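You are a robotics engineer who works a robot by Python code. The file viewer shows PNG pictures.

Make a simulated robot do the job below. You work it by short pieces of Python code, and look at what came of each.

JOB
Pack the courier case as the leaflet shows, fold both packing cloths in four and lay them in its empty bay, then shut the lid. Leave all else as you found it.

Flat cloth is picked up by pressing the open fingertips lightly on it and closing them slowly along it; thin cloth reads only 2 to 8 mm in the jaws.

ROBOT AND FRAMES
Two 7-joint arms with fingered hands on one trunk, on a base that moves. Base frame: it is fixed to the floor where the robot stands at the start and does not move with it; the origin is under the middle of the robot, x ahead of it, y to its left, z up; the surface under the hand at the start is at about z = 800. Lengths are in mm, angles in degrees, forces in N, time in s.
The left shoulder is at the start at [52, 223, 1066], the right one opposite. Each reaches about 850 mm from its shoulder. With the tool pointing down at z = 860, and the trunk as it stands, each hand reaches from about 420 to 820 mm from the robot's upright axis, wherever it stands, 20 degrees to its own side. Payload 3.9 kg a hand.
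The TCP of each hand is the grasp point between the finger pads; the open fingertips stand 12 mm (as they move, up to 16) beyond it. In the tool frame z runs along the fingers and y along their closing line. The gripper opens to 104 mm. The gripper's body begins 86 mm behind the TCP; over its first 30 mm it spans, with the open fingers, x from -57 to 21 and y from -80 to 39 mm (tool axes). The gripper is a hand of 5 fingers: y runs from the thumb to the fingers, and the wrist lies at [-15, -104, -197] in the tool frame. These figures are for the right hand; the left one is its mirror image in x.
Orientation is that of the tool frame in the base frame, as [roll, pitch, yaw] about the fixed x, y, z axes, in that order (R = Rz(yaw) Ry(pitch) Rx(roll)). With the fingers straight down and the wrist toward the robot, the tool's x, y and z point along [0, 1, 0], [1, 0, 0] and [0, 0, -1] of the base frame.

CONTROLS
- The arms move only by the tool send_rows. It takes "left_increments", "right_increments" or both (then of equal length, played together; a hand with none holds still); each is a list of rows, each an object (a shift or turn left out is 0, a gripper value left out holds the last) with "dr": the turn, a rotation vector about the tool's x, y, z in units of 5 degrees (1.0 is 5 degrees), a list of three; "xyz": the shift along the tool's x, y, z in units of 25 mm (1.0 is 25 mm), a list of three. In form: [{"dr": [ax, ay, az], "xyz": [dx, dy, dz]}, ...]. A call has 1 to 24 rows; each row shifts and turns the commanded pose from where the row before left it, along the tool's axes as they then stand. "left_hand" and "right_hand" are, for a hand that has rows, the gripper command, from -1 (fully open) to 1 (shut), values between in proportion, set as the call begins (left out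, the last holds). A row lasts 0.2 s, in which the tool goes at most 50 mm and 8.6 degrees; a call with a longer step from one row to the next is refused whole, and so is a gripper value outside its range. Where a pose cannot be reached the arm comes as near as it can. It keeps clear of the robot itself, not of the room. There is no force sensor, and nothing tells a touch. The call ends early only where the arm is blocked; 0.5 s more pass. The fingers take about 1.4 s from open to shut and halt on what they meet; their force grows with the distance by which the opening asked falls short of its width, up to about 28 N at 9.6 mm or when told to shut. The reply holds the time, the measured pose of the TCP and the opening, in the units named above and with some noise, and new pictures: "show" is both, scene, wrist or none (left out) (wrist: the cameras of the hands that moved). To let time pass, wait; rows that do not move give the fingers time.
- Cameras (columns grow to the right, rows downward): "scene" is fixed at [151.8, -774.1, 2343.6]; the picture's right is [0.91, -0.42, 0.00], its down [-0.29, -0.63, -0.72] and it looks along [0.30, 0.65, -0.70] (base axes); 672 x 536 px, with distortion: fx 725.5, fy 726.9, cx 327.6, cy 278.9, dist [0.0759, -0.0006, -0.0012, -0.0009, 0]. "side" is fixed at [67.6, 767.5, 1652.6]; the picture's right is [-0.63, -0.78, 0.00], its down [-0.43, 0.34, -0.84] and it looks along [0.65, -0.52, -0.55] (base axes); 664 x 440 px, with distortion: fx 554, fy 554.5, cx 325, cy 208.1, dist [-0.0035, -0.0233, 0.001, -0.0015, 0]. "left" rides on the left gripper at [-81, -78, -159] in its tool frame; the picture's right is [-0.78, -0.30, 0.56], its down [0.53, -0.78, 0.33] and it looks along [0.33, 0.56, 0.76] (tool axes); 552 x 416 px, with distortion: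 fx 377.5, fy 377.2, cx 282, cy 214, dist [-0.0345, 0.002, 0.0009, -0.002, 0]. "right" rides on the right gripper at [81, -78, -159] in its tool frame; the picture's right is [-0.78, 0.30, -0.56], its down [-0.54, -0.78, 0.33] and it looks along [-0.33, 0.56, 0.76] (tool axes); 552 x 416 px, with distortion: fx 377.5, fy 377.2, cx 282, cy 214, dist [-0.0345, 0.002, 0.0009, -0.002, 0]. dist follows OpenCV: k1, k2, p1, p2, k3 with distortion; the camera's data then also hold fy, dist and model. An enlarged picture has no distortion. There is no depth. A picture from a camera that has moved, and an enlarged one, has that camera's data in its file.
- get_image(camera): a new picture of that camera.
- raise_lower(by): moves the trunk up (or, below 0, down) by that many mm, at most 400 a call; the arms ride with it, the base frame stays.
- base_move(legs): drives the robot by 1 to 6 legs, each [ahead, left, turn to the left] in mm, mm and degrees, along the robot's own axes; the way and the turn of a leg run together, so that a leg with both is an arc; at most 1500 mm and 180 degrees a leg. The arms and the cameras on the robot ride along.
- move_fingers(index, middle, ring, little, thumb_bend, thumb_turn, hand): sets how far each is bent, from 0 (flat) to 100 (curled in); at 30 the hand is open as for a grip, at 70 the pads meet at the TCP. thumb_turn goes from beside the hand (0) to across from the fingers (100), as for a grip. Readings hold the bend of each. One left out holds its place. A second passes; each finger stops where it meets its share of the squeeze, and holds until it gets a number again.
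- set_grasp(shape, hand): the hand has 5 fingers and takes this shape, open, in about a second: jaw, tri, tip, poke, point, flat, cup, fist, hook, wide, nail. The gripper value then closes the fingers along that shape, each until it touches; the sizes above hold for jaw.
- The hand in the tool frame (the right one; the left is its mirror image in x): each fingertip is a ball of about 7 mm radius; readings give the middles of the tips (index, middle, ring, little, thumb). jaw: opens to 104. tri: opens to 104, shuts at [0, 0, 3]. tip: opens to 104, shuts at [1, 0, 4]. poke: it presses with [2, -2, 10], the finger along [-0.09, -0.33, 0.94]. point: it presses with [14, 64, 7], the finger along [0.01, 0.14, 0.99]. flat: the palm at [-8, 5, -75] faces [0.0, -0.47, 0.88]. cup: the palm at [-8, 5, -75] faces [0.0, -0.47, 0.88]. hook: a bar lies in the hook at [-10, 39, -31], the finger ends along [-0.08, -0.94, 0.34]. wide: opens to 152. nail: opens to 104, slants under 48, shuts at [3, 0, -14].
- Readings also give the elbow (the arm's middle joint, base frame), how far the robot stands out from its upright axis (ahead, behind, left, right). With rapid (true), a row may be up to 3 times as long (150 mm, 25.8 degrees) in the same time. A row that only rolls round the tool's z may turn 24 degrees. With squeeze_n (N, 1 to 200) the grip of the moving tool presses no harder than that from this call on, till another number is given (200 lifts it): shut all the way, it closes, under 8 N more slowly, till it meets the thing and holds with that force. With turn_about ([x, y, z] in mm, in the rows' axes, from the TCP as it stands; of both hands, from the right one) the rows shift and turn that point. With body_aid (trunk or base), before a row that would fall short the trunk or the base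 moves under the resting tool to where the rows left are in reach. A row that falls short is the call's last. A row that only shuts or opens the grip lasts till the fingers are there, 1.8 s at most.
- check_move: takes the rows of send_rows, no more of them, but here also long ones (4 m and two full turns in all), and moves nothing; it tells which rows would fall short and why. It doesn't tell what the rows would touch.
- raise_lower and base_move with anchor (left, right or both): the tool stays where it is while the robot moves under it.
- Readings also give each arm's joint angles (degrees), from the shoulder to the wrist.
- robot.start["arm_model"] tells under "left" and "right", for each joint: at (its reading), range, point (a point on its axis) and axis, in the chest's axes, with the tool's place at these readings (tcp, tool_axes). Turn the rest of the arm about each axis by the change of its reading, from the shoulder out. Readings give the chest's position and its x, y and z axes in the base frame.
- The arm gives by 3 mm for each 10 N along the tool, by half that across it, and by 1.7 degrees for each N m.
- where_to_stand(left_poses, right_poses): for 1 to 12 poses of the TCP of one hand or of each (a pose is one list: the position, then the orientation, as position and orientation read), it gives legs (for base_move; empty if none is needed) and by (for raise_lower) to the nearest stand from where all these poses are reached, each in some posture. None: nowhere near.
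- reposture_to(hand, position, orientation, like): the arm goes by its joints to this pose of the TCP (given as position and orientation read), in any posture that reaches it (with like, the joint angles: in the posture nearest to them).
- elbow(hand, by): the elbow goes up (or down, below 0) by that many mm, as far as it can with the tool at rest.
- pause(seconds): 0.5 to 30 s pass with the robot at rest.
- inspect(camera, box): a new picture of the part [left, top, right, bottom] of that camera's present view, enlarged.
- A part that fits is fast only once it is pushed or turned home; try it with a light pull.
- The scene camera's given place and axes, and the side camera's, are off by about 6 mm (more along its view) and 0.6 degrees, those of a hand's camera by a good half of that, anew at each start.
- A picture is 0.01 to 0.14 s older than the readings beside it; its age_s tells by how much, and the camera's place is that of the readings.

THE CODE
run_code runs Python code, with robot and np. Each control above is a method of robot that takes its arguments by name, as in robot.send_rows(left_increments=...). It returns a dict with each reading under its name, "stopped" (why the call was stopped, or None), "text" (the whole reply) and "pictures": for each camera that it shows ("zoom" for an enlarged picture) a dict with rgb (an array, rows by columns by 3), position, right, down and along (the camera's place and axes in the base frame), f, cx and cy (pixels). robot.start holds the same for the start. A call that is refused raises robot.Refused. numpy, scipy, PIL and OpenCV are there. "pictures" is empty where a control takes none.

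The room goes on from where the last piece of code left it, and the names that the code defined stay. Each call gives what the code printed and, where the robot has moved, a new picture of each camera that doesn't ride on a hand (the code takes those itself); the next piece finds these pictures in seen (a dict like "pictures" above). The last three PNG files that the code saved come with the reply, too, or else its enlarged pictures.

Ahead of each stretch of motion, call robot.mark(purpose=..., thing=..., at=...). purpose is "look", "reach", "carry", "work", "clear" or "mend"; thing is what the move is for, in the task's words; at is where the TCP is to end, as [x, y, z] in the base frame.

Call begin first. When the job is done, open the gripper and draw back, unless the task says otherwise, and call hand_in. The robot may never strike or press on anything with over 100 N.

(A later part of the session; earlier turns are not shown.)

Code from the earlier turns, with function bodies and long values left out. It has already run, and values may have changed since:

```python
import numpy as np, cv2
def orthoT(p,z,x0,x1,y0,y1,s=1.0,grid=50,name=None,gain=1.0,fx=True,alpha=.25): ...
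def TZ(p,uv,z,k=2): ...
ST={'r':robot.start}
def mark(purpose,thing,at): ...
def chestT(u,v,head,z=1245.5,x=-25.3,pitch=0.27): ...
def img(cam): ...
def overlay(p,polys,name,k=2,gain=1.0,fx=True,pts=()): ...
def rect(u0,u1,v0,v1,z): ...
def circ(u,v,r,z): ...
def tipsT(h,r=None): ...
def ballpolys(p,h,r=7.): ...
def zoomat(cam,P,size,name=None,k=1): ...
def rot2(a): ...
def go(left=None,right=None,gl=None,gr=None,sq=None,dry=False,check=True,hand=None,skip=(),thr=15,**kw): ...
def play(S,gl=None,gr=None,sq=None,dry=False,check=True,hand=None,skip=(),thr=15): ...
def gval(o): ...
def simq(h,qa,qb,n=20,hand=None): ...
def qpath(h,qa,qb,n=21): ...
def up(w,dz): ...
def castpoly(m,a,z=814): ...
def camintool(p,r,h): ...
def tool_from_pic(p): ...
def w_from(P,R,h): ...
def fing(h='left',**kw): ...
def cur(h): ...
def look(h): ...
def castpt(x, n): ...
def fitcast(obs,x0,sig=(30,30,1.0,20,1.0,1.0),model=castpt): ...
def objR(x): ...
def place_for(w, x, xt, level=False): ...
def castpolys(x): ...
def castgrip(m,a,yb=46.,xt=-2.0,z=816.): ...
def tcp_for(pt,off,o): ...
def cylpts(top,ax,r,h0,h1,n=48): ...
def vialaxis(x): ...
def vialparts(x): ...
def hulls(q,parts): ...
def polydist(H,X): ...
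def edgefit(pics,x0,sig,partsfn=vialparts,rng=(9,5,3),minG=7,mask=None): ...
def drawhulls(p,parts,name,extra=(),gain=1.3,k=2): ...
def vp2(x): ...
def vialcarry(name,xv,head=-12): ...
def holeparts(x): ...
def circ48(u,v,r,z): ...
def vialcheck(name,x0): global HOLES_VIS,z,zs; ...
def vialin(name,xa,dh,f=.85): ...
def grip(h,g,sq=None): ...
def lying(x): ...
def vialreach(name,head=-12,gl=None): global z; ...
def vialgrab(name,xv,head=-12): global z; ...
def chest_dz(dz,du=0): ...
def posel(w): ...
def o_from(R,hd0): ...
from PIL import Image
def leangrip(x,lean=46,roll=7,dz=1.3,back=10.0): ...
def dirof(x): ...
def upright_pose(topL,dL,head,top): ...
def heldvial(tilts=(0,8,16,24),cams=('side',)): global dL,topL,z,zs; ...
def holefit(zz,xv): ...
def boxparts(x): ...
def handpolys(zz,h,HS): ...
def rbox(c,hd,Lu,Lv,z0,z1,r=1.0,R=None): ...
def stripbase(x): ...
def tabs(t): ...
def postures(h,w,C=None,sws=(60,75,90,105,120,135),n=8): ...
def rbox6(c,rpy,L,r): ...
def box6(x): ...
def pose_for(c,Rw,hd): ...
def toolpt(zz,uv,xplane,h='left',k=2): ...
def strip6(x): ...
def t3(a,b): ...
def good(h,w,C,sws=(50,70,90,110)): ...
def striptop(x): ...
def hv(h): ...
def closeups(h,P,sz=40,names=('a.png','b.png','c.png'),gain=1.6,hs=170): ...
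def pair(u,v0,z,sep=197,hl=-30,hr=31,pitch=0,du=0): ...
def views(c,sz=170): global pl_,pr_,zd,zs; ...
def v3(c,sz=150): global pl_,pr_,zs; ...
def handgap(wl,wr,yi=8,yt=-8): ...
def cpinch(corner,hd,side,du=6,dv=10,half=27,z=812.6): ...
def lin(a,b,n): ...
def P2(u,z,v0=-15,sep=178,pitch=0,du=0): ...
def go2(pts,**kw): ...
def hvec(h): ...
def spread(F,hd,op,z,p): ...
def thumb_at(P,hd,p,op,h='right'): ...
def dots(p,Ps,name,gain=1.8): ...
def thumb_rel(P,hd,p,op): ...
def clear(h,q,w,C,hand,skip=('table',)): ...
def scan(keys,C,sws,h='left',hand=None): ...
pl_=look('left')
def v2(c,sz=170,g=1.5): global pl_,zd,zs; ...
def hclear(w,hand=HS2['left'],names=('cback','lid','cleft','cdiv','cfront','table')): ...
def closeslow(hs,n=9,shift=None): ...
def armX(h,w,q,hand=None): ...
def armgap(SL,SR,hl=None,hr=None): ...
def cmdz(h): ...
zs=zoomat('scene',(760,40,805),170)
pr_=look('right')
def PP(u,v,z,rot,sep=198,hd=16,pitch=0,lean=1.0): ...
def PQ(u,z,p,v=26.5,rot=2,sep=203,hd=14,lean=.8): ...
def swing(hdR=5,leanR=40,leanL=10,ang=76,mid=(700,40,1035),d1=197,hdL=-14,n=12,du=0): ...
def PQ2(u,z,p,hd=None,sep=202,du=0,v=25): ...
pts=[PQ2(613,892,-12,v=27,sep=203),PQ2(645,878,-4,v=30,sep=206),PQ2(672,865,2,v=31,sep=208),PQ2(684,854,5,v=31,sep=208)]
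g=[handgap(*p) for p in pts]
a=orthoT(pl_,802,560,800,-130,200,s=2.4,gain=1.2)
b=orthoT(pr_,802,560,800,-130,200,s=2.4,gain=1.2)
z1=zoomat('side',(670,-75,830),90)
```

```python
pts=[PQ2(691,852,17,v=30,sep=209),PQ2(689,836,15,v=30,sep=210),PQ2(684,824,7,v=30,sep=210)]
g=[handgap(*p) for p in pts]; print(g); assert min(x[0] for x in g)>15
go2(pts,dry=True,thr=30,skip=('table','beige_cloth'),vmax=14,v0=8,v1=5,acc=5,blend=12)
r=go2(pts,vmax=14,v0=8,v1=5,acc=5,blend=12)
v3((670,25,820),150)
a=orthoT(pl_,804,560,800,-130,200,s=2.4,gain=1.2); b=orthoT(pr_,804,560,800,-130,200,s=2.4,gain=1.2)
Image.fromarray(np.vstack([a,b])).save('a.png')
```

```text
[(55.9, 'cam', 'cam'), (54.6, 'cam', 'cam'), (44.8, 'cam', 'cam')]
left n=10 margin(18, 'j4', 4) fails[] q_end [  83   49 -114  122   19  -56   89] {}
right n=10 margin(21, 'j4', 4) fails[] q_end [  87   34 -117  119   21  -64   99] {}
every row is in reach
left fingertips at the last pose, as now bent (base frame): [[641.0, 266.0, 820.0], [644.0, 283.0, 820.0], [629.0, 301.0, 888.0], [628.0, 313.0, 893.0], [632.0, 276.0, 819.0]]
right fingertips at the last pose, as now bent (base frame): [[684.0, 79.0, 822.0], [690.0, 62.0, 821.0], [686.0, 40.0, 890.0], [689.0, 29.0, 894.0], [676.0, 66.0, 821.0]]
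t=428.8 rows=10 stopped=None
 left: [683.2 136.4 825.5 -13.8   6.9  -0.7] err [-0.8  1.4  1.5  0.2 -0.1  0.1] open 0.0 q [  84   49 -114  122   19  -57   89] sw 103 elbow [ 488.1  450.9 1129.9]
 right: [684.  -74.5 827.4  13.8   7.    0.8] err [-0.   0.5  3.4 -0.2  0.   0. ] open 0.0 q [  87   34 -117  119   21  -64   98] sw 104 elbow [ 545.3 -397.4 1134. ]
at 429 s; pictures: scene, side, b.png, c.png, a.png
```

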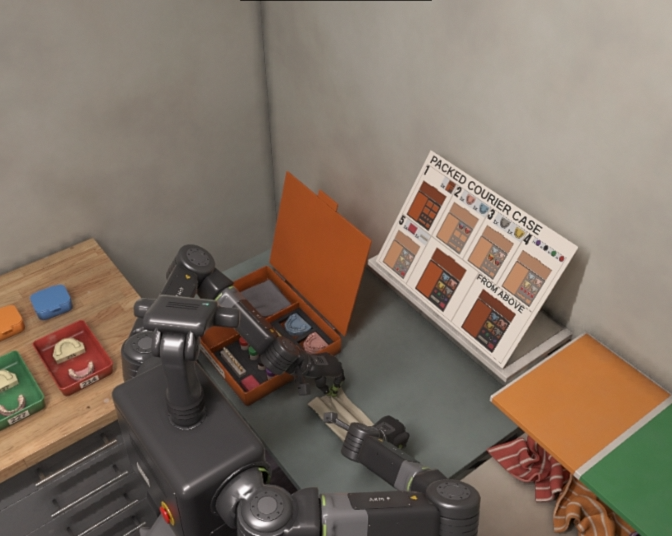

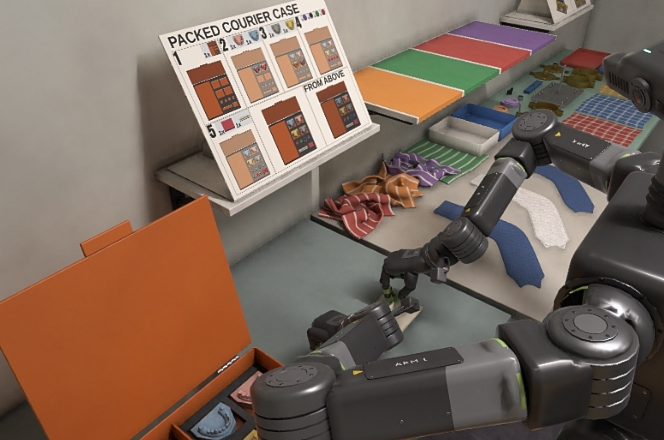

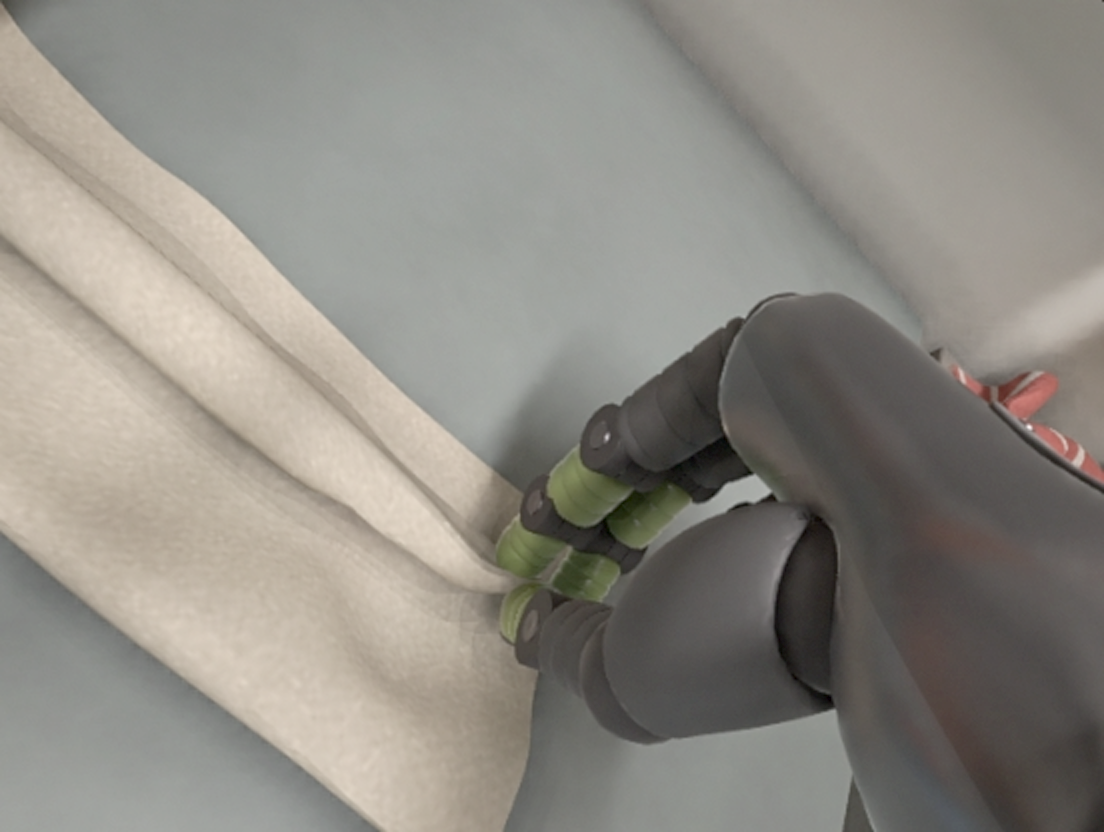

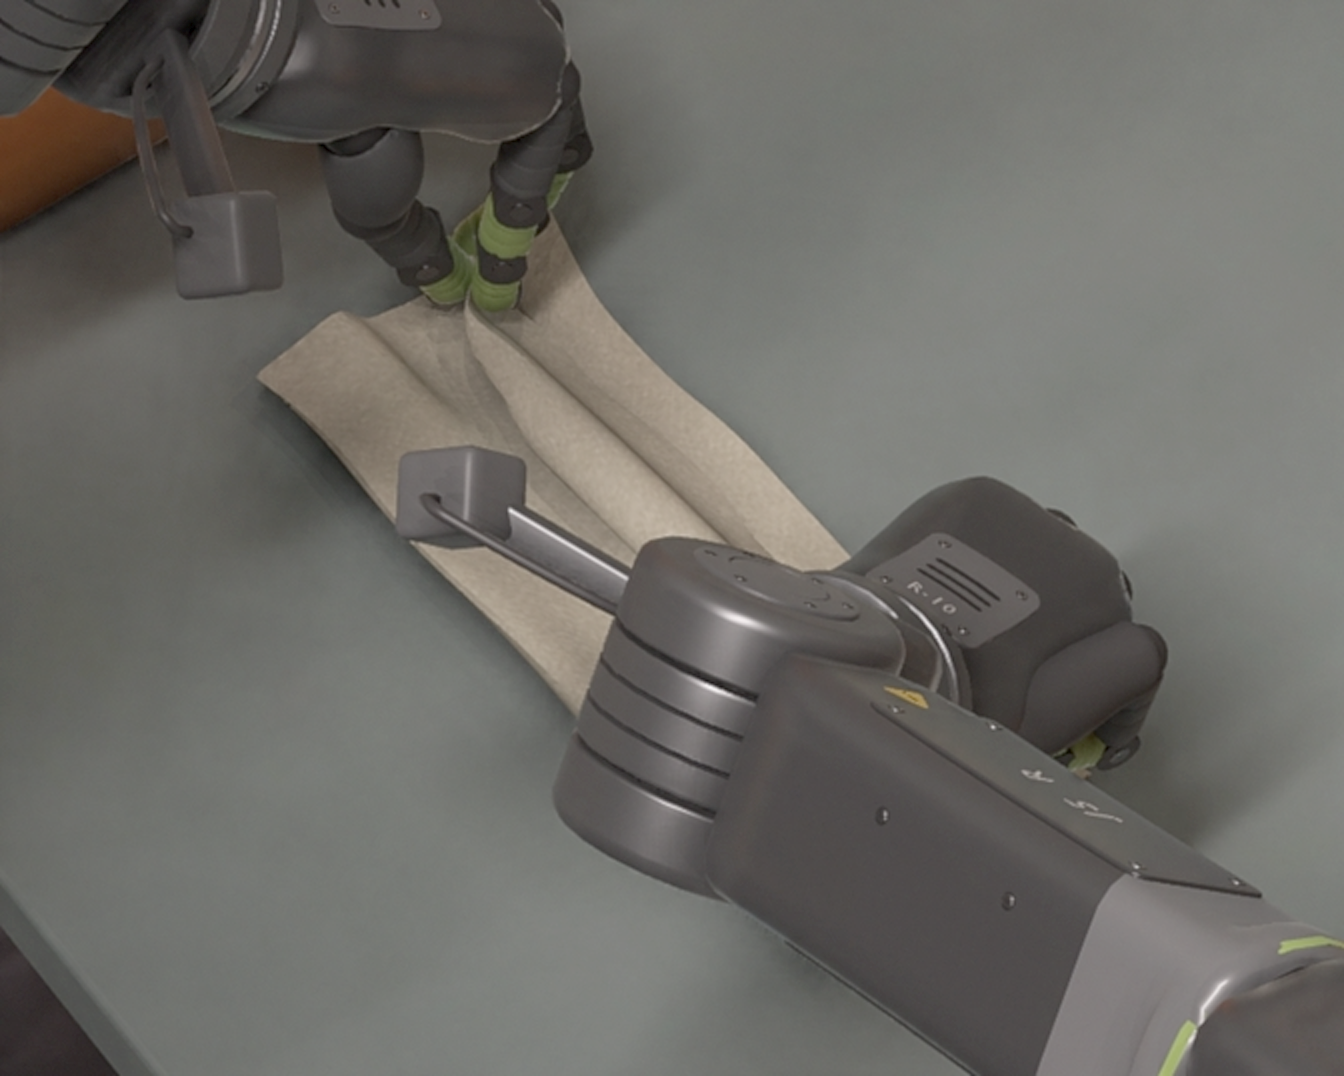

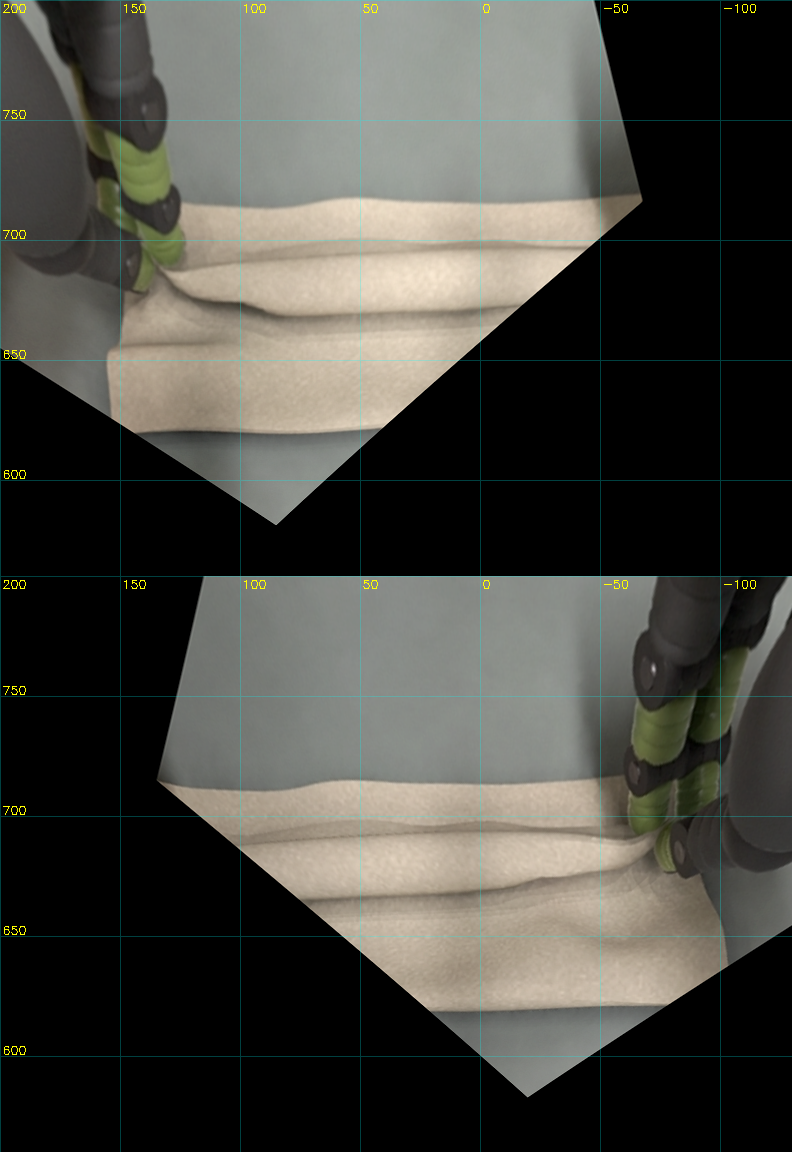

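```python
l=cur('left'); r_=cur('right'); cl,cr=cmdz('left'),cmdz('right'); print(l,r_,cl,cr)
wL=np.r_[l[0]-1,l[1],l[2]-(cl[[0,1,4]].mean()-808.0),l[3],0,l[5]]; wR=np.r_[r_[0]-1,r_[1],r_[2]-(cr[[0,1,4]].mean()-808.0),r_[3],0,r_[5]]
r=go(left=[wL],right=[wR],vmax=8,v0=6,v1=3,acc=4)
print(cmdz('left'),cmdz('right'),tipsT('left')[[0,1,4]],tipsT('right')[[0,1,4]])
v3((670,25,820),150)
```

```text
[684.2 135.6 825.1 -13.8   7.   -0.7] [683.4 -74.4 826.7  14.1   7.1   0.7] [820.  820.  888.4 893.2 818.6] [822.  821.4 890.2 893.6 821.2]
t=430.4 rows=6 stopped=None
 left: [682.8 135.  814.8 -13.8   0.2  -0.8] err [-0.4 -0.6  1.2 -0.   0.2 -0.1] open 0.0 q [  86   46 -115  118   31  -55   83] sw 104 elbow [ 500.9  437.1 1137.6]
 right: [685.  -73.7 815.5  13.6   0.2   0.4] err [ 2.7  0.7  2.3 -0.5  0.2 -0.3] open 0.0 q [  89   32 -118  114   32  -60   94] sw 107 elbow [ 552.7 -382.7 1146.9]
[808.2 808.  877.8 882.8 808.2] [808.  807.8 877.6 881.4 809. ] [[681.3 125.8 811.3]
 [687.9 142.2 811.2]
 [674.5 137.6 810.8]] [[686.3 -65.  811.4]
 [688.5 -82.2 812. ]
 [674.5 -75.5 813.2]]
at 430 s; pictures: scene, side, a.png, b.png, c.png
```

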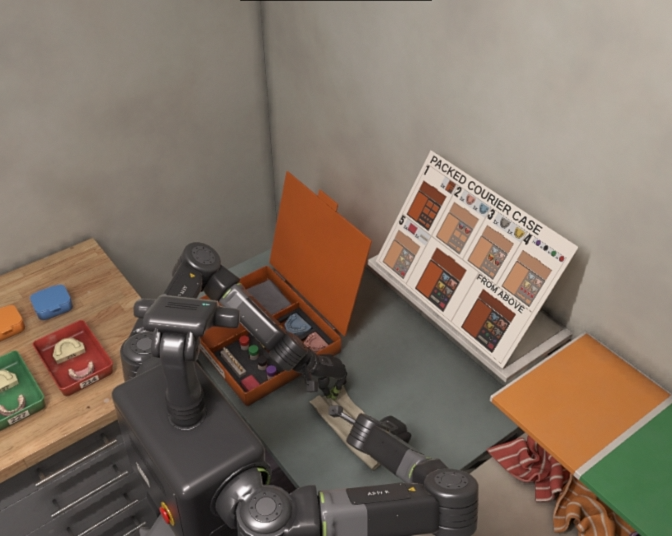

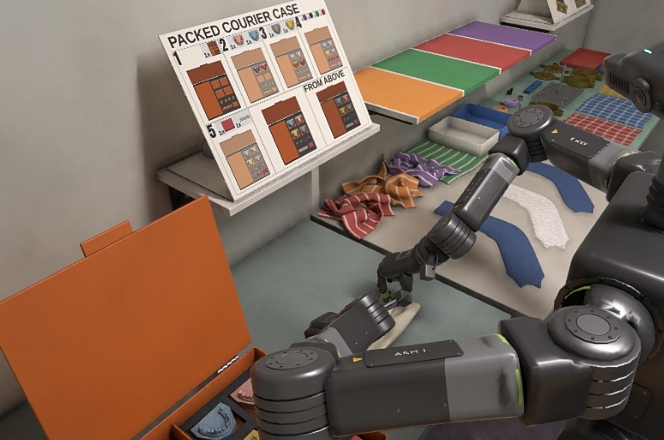

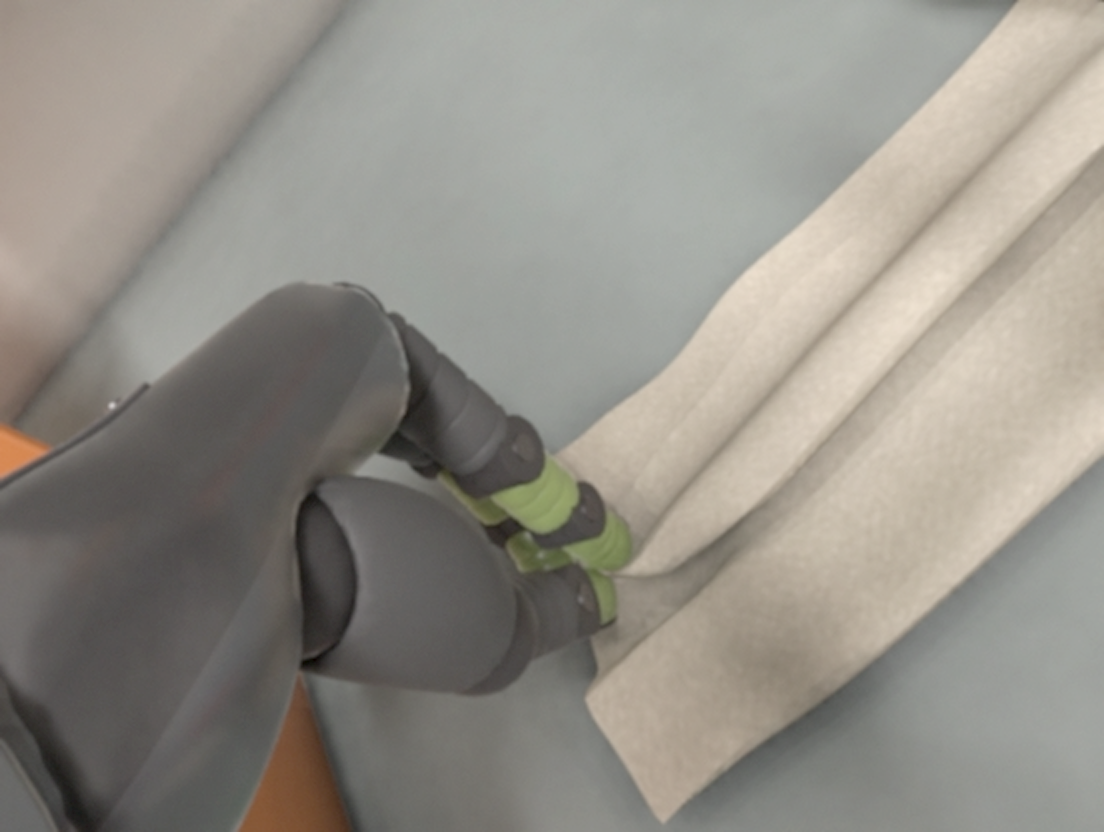

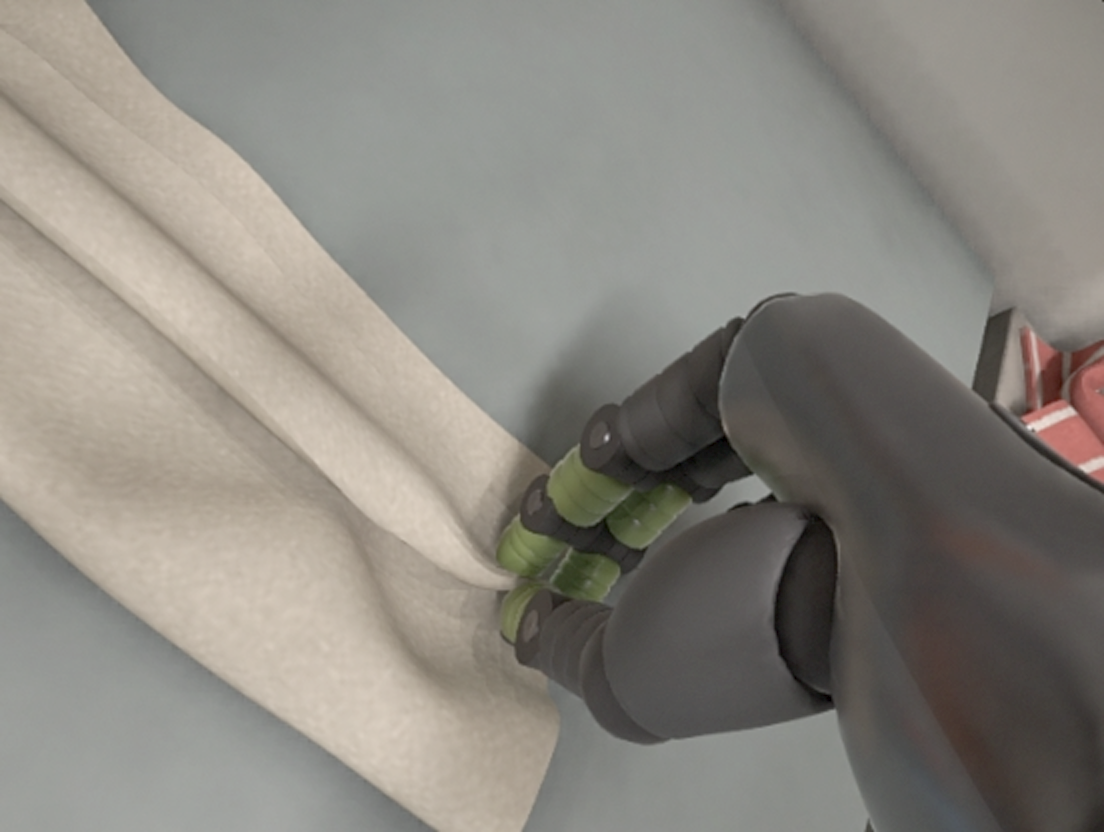

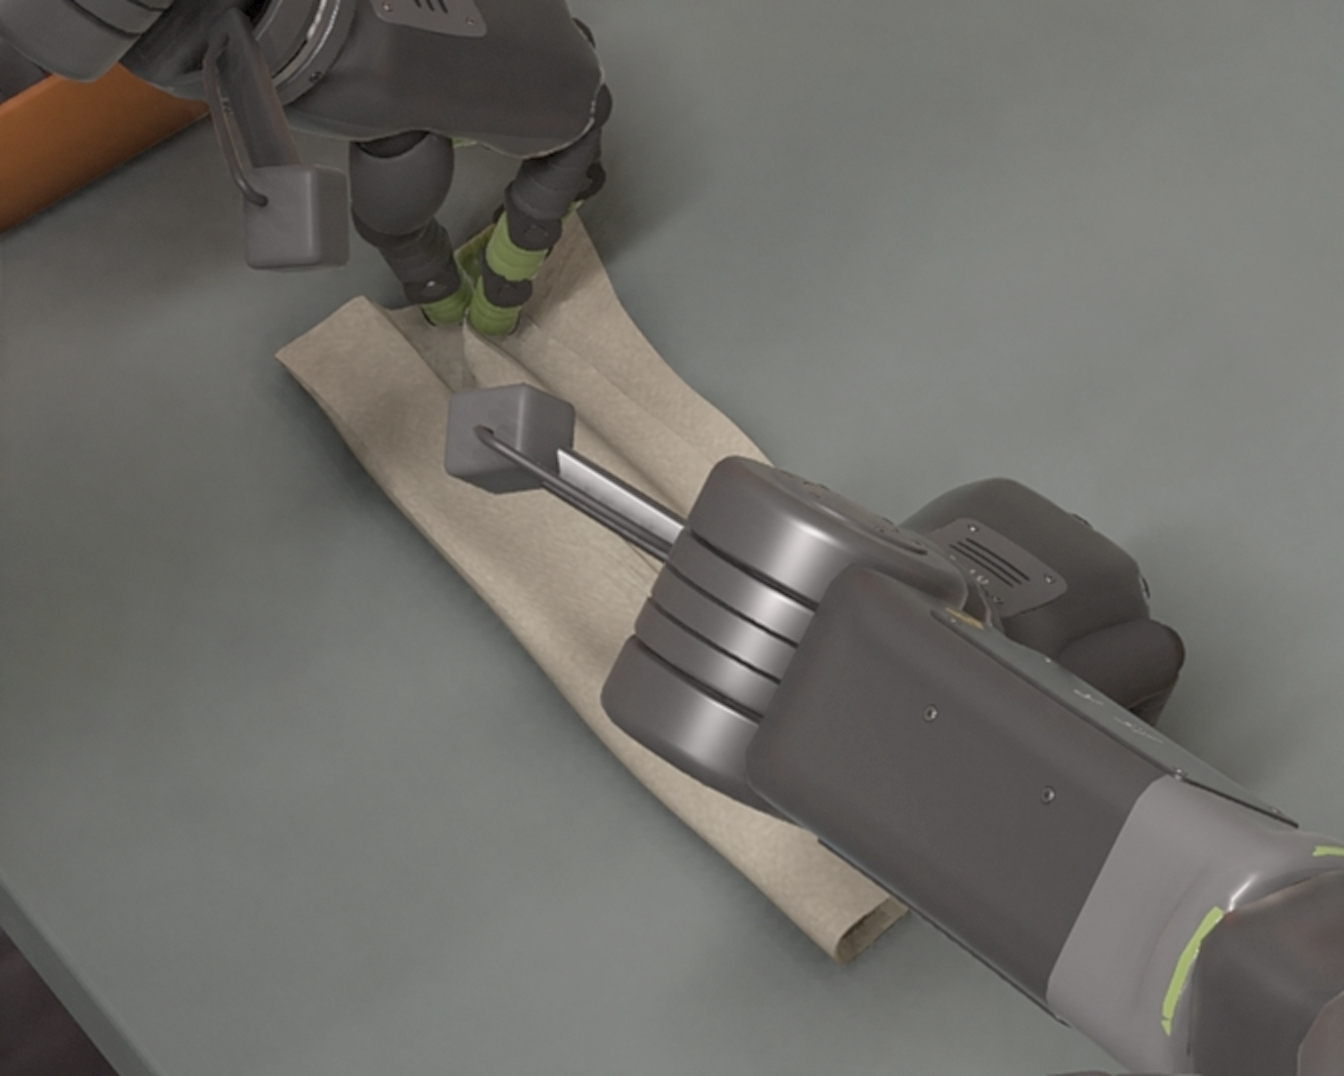

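```python
l=cur('left'); r_=cur('right')
SL=lin(l,l+[16,-2,0,0,0,0],3); SR=lin(r_,r_+[16,2,0,0,0,0],3)
r=play({'left':np.array(SL),'right':np.array(SR)},gl=gval(28),gr=gval(28),sq=25)
print(cmdz('left'),cmdz('right'),tipsT('left')[[0,1,4]],tipsT('right')[[0,1,4]])
v3((680,25,820),150)
```

```text
t=431.5 rows=3 stopped=None
 left: [698.4 134.9 812.8 -13.9  -0.1  -0.7] err [-0.1  1.5 -2.2 -0.1 -0.3  0.1] open 34.8 q [  86   45 -114  115   32  -53   82] sw 104 elbow [ 507.2  434.3 1137.6]
 right: [699.3 -72.  813.6  13.6  -0.1   0.5] err [-1.1  0.6 -1.8 -0.2 -0.1  0.1] open 37.1 q [  89   31 -117  111   34  -58   92] sw 107 elbow [ 554.7 -382.6 1144.5]
[809.6 810.2 870.8 876.8 812.8] [809.  808.8 874.8 880.4 810.6] [[724.9 120.4 809.8]
 [718.6 139.3 809.8]
 [675.3 140.2 811.1]] [[723.4 -57.8 810.1]
 [727.5 -74.7 811.1]
 [676.7 -78.  810.4]]
at 433 s; pictures: scene, side, a.png, b.png, c.png
```

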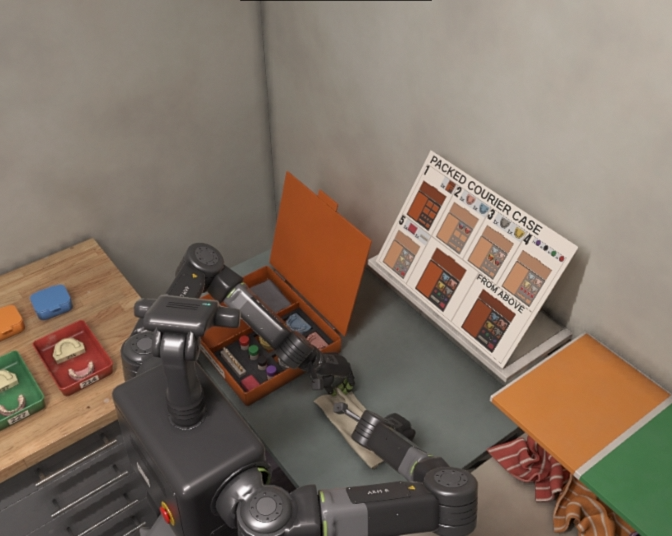

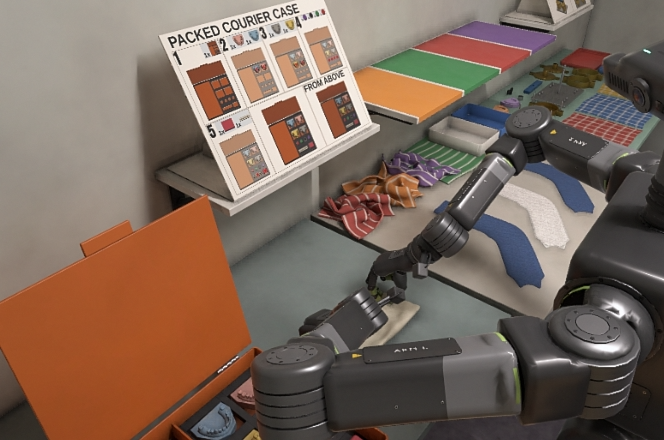

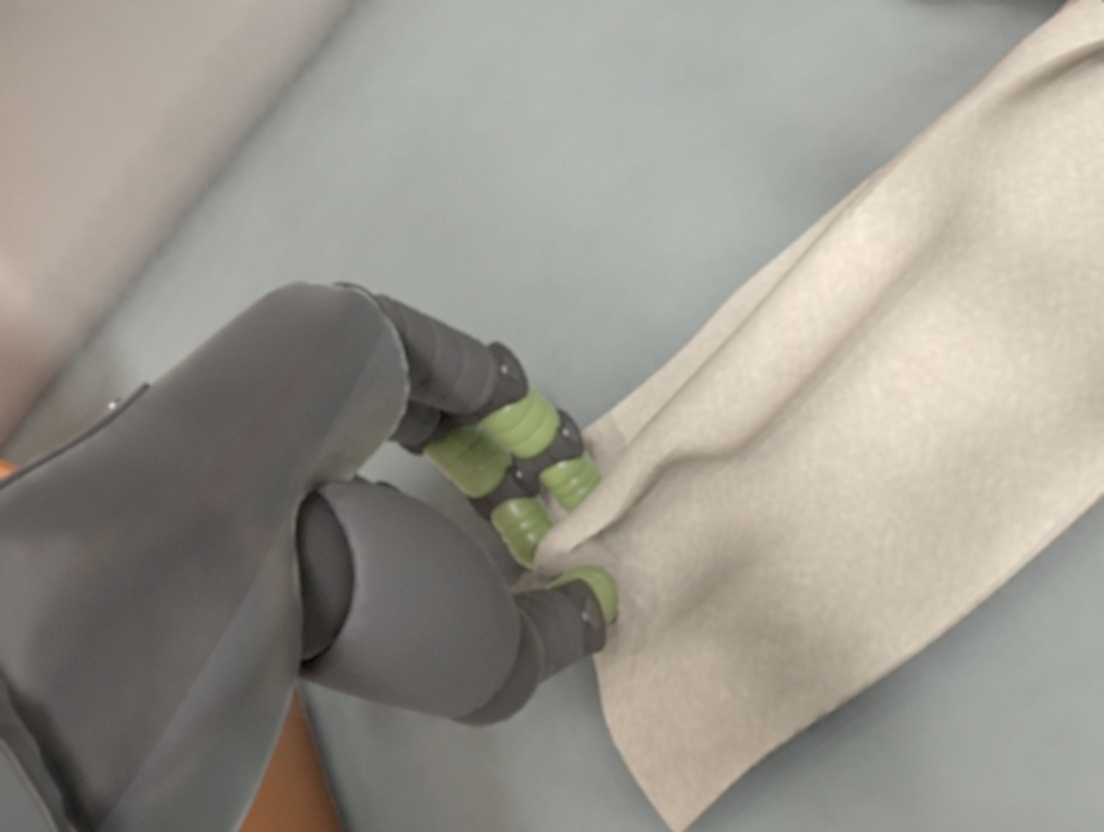

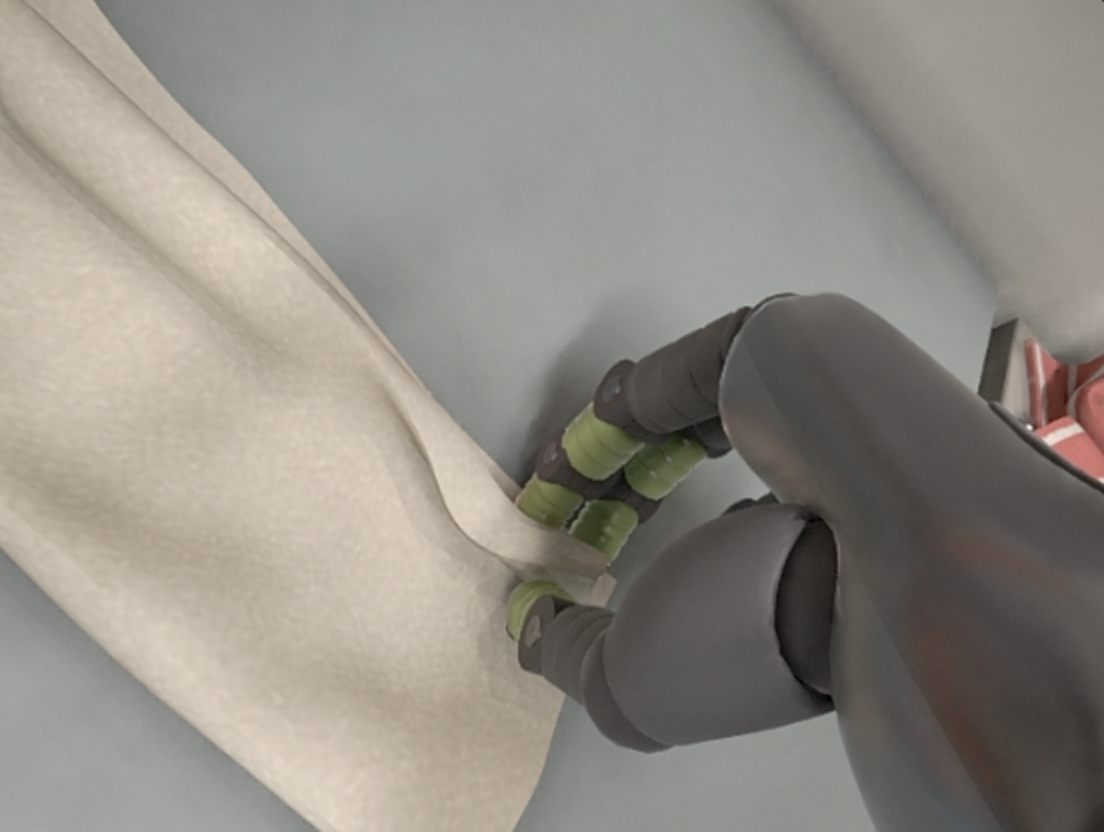

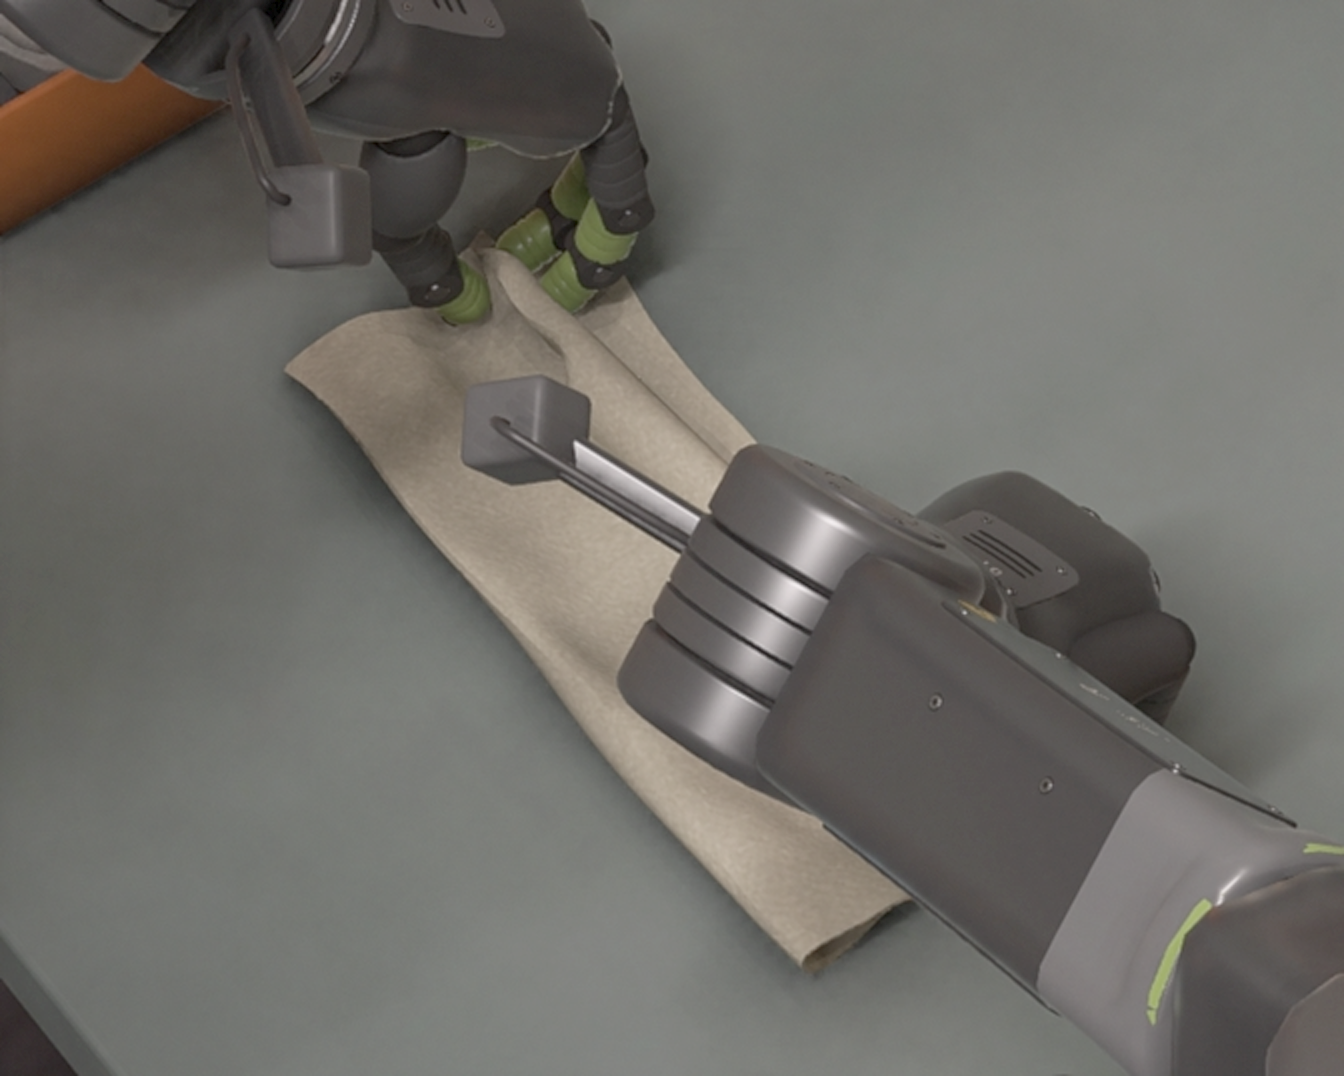

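```python
print(cur('left'),cur('right'))
v3((665,28,805),330)
```

```text
[697.3 134.3 813.1 -13.9   0.1  -0.7] [698.3 -71.8 812.7  13.7  -0.1   0.5]
at 433 s; pictures: a.png, b.png, c.png
```

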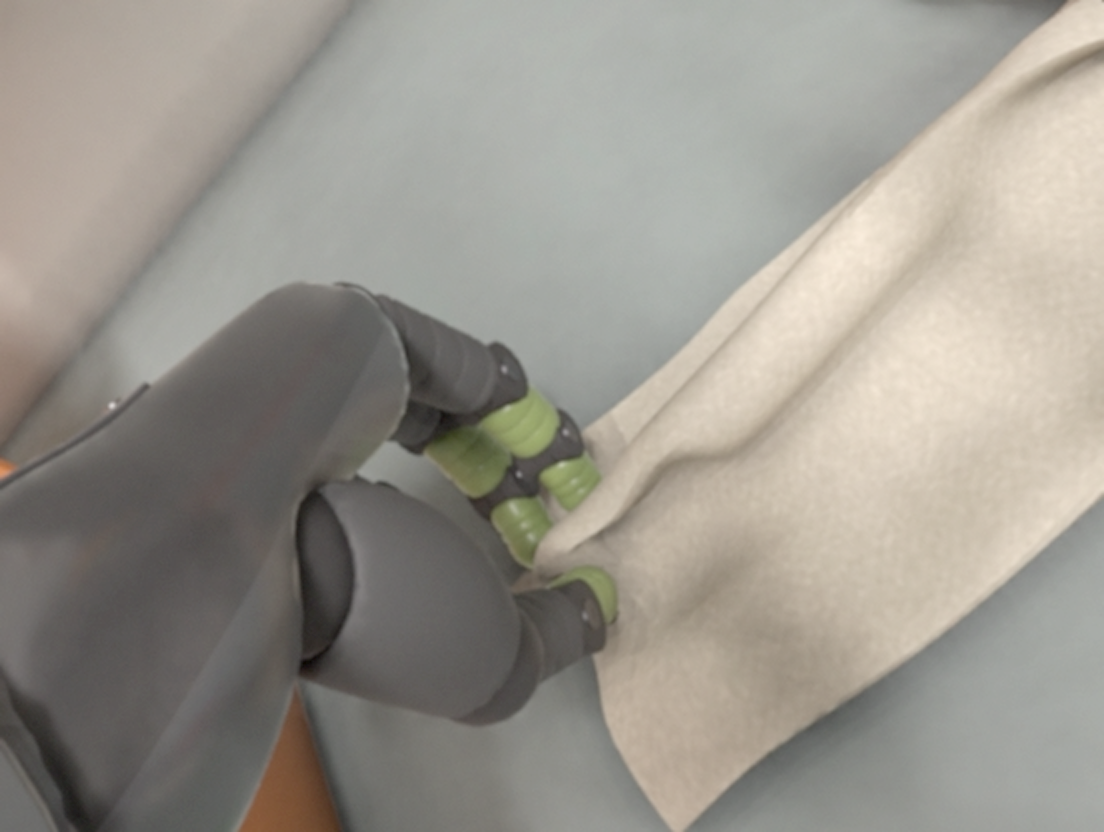

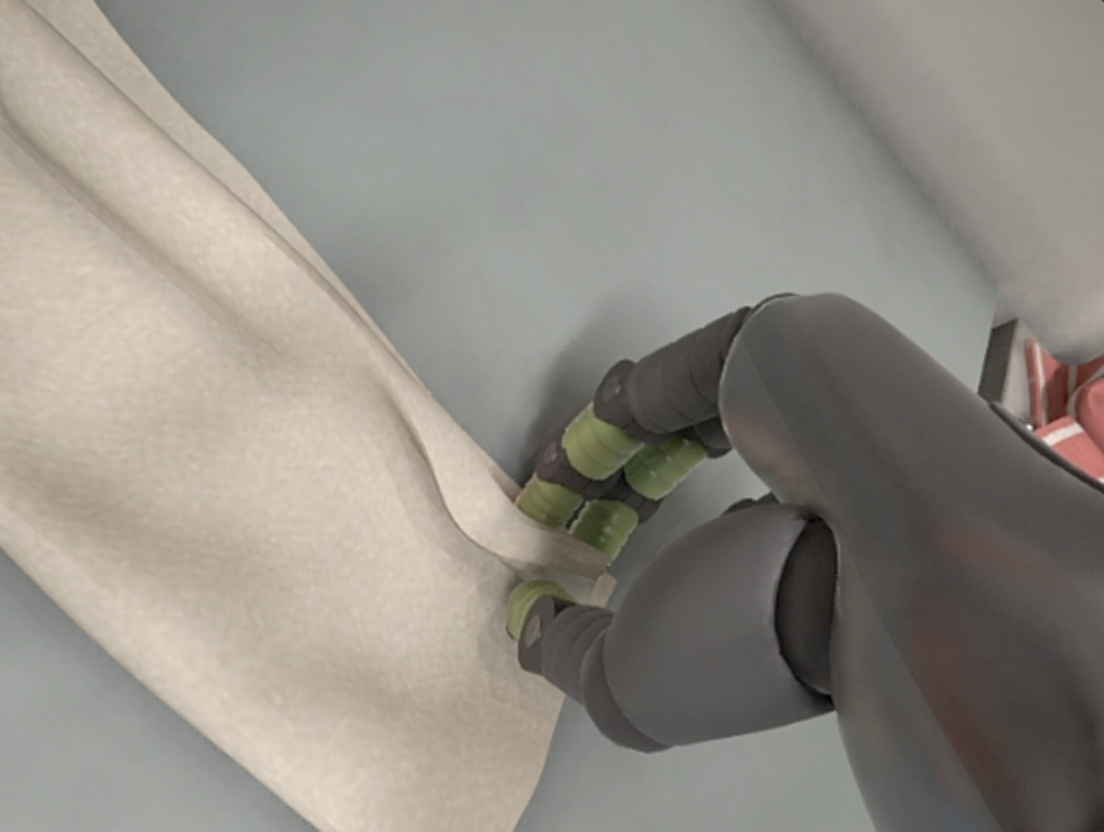

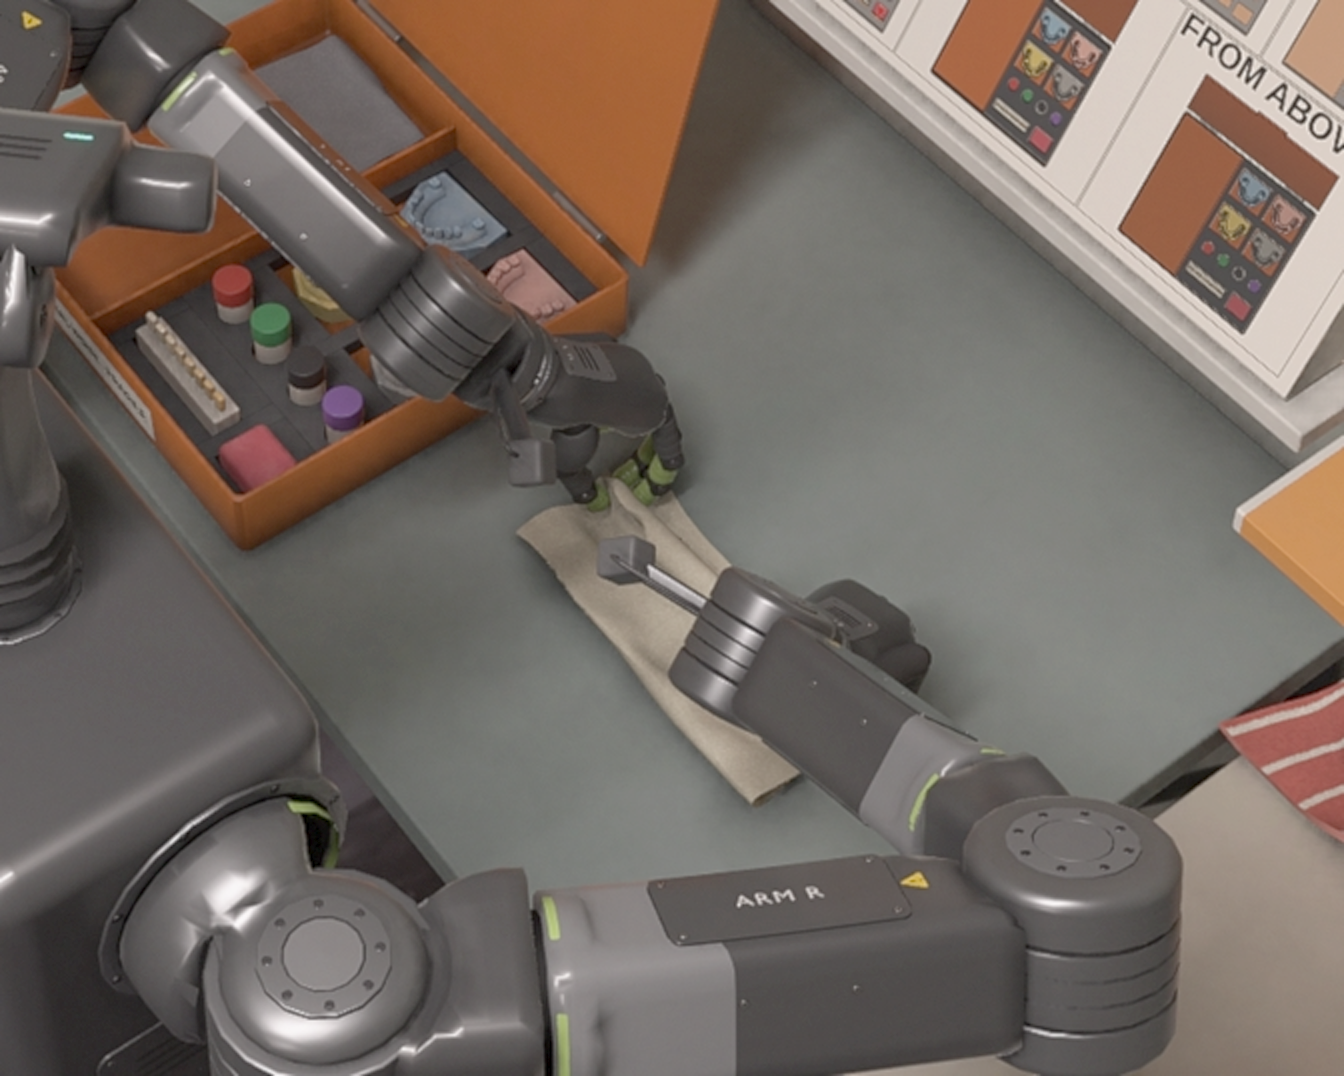

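```python
a=orthoT(pl_,803,580,780,-120,190,3,grid=20,gain=1.4,alpha=.12)
b=orthoT(pr_,803,580,780,-120,190,3,grid=20,gain=1.4,alpha=.12)
Image.fromarray(np.vstack([a,b])).save('a.png')
zd=zoomat('side',(665,28,805),330); drawhulls(zd,[],'b.png',gain=1.5)
print(tipsT('left'),tipsT('right'),cmdz('left'),cmdz('right'))
```

```text
[[724.9 120.4 809.8]
 [718.6 139.3 809.8]
 [697.7 161.8 870. ]
 [699.8 172.4 874.6]
 [675.3 140.2 811.1]] [[ 723.4  -57.8  810.1]
 [ 727.5  -74.7  811.1]
 [ 698.6  -98.7  869. ]
 [ 699.9 -110.6  876.1]
 [ 676.7  -78.   810.4]] [809.2 809.  873.8 879.6 810. ] [809.  808.8 874.6 880.4 810. ]
at 433 s; pictures: scene, side, a.png, b.png
```

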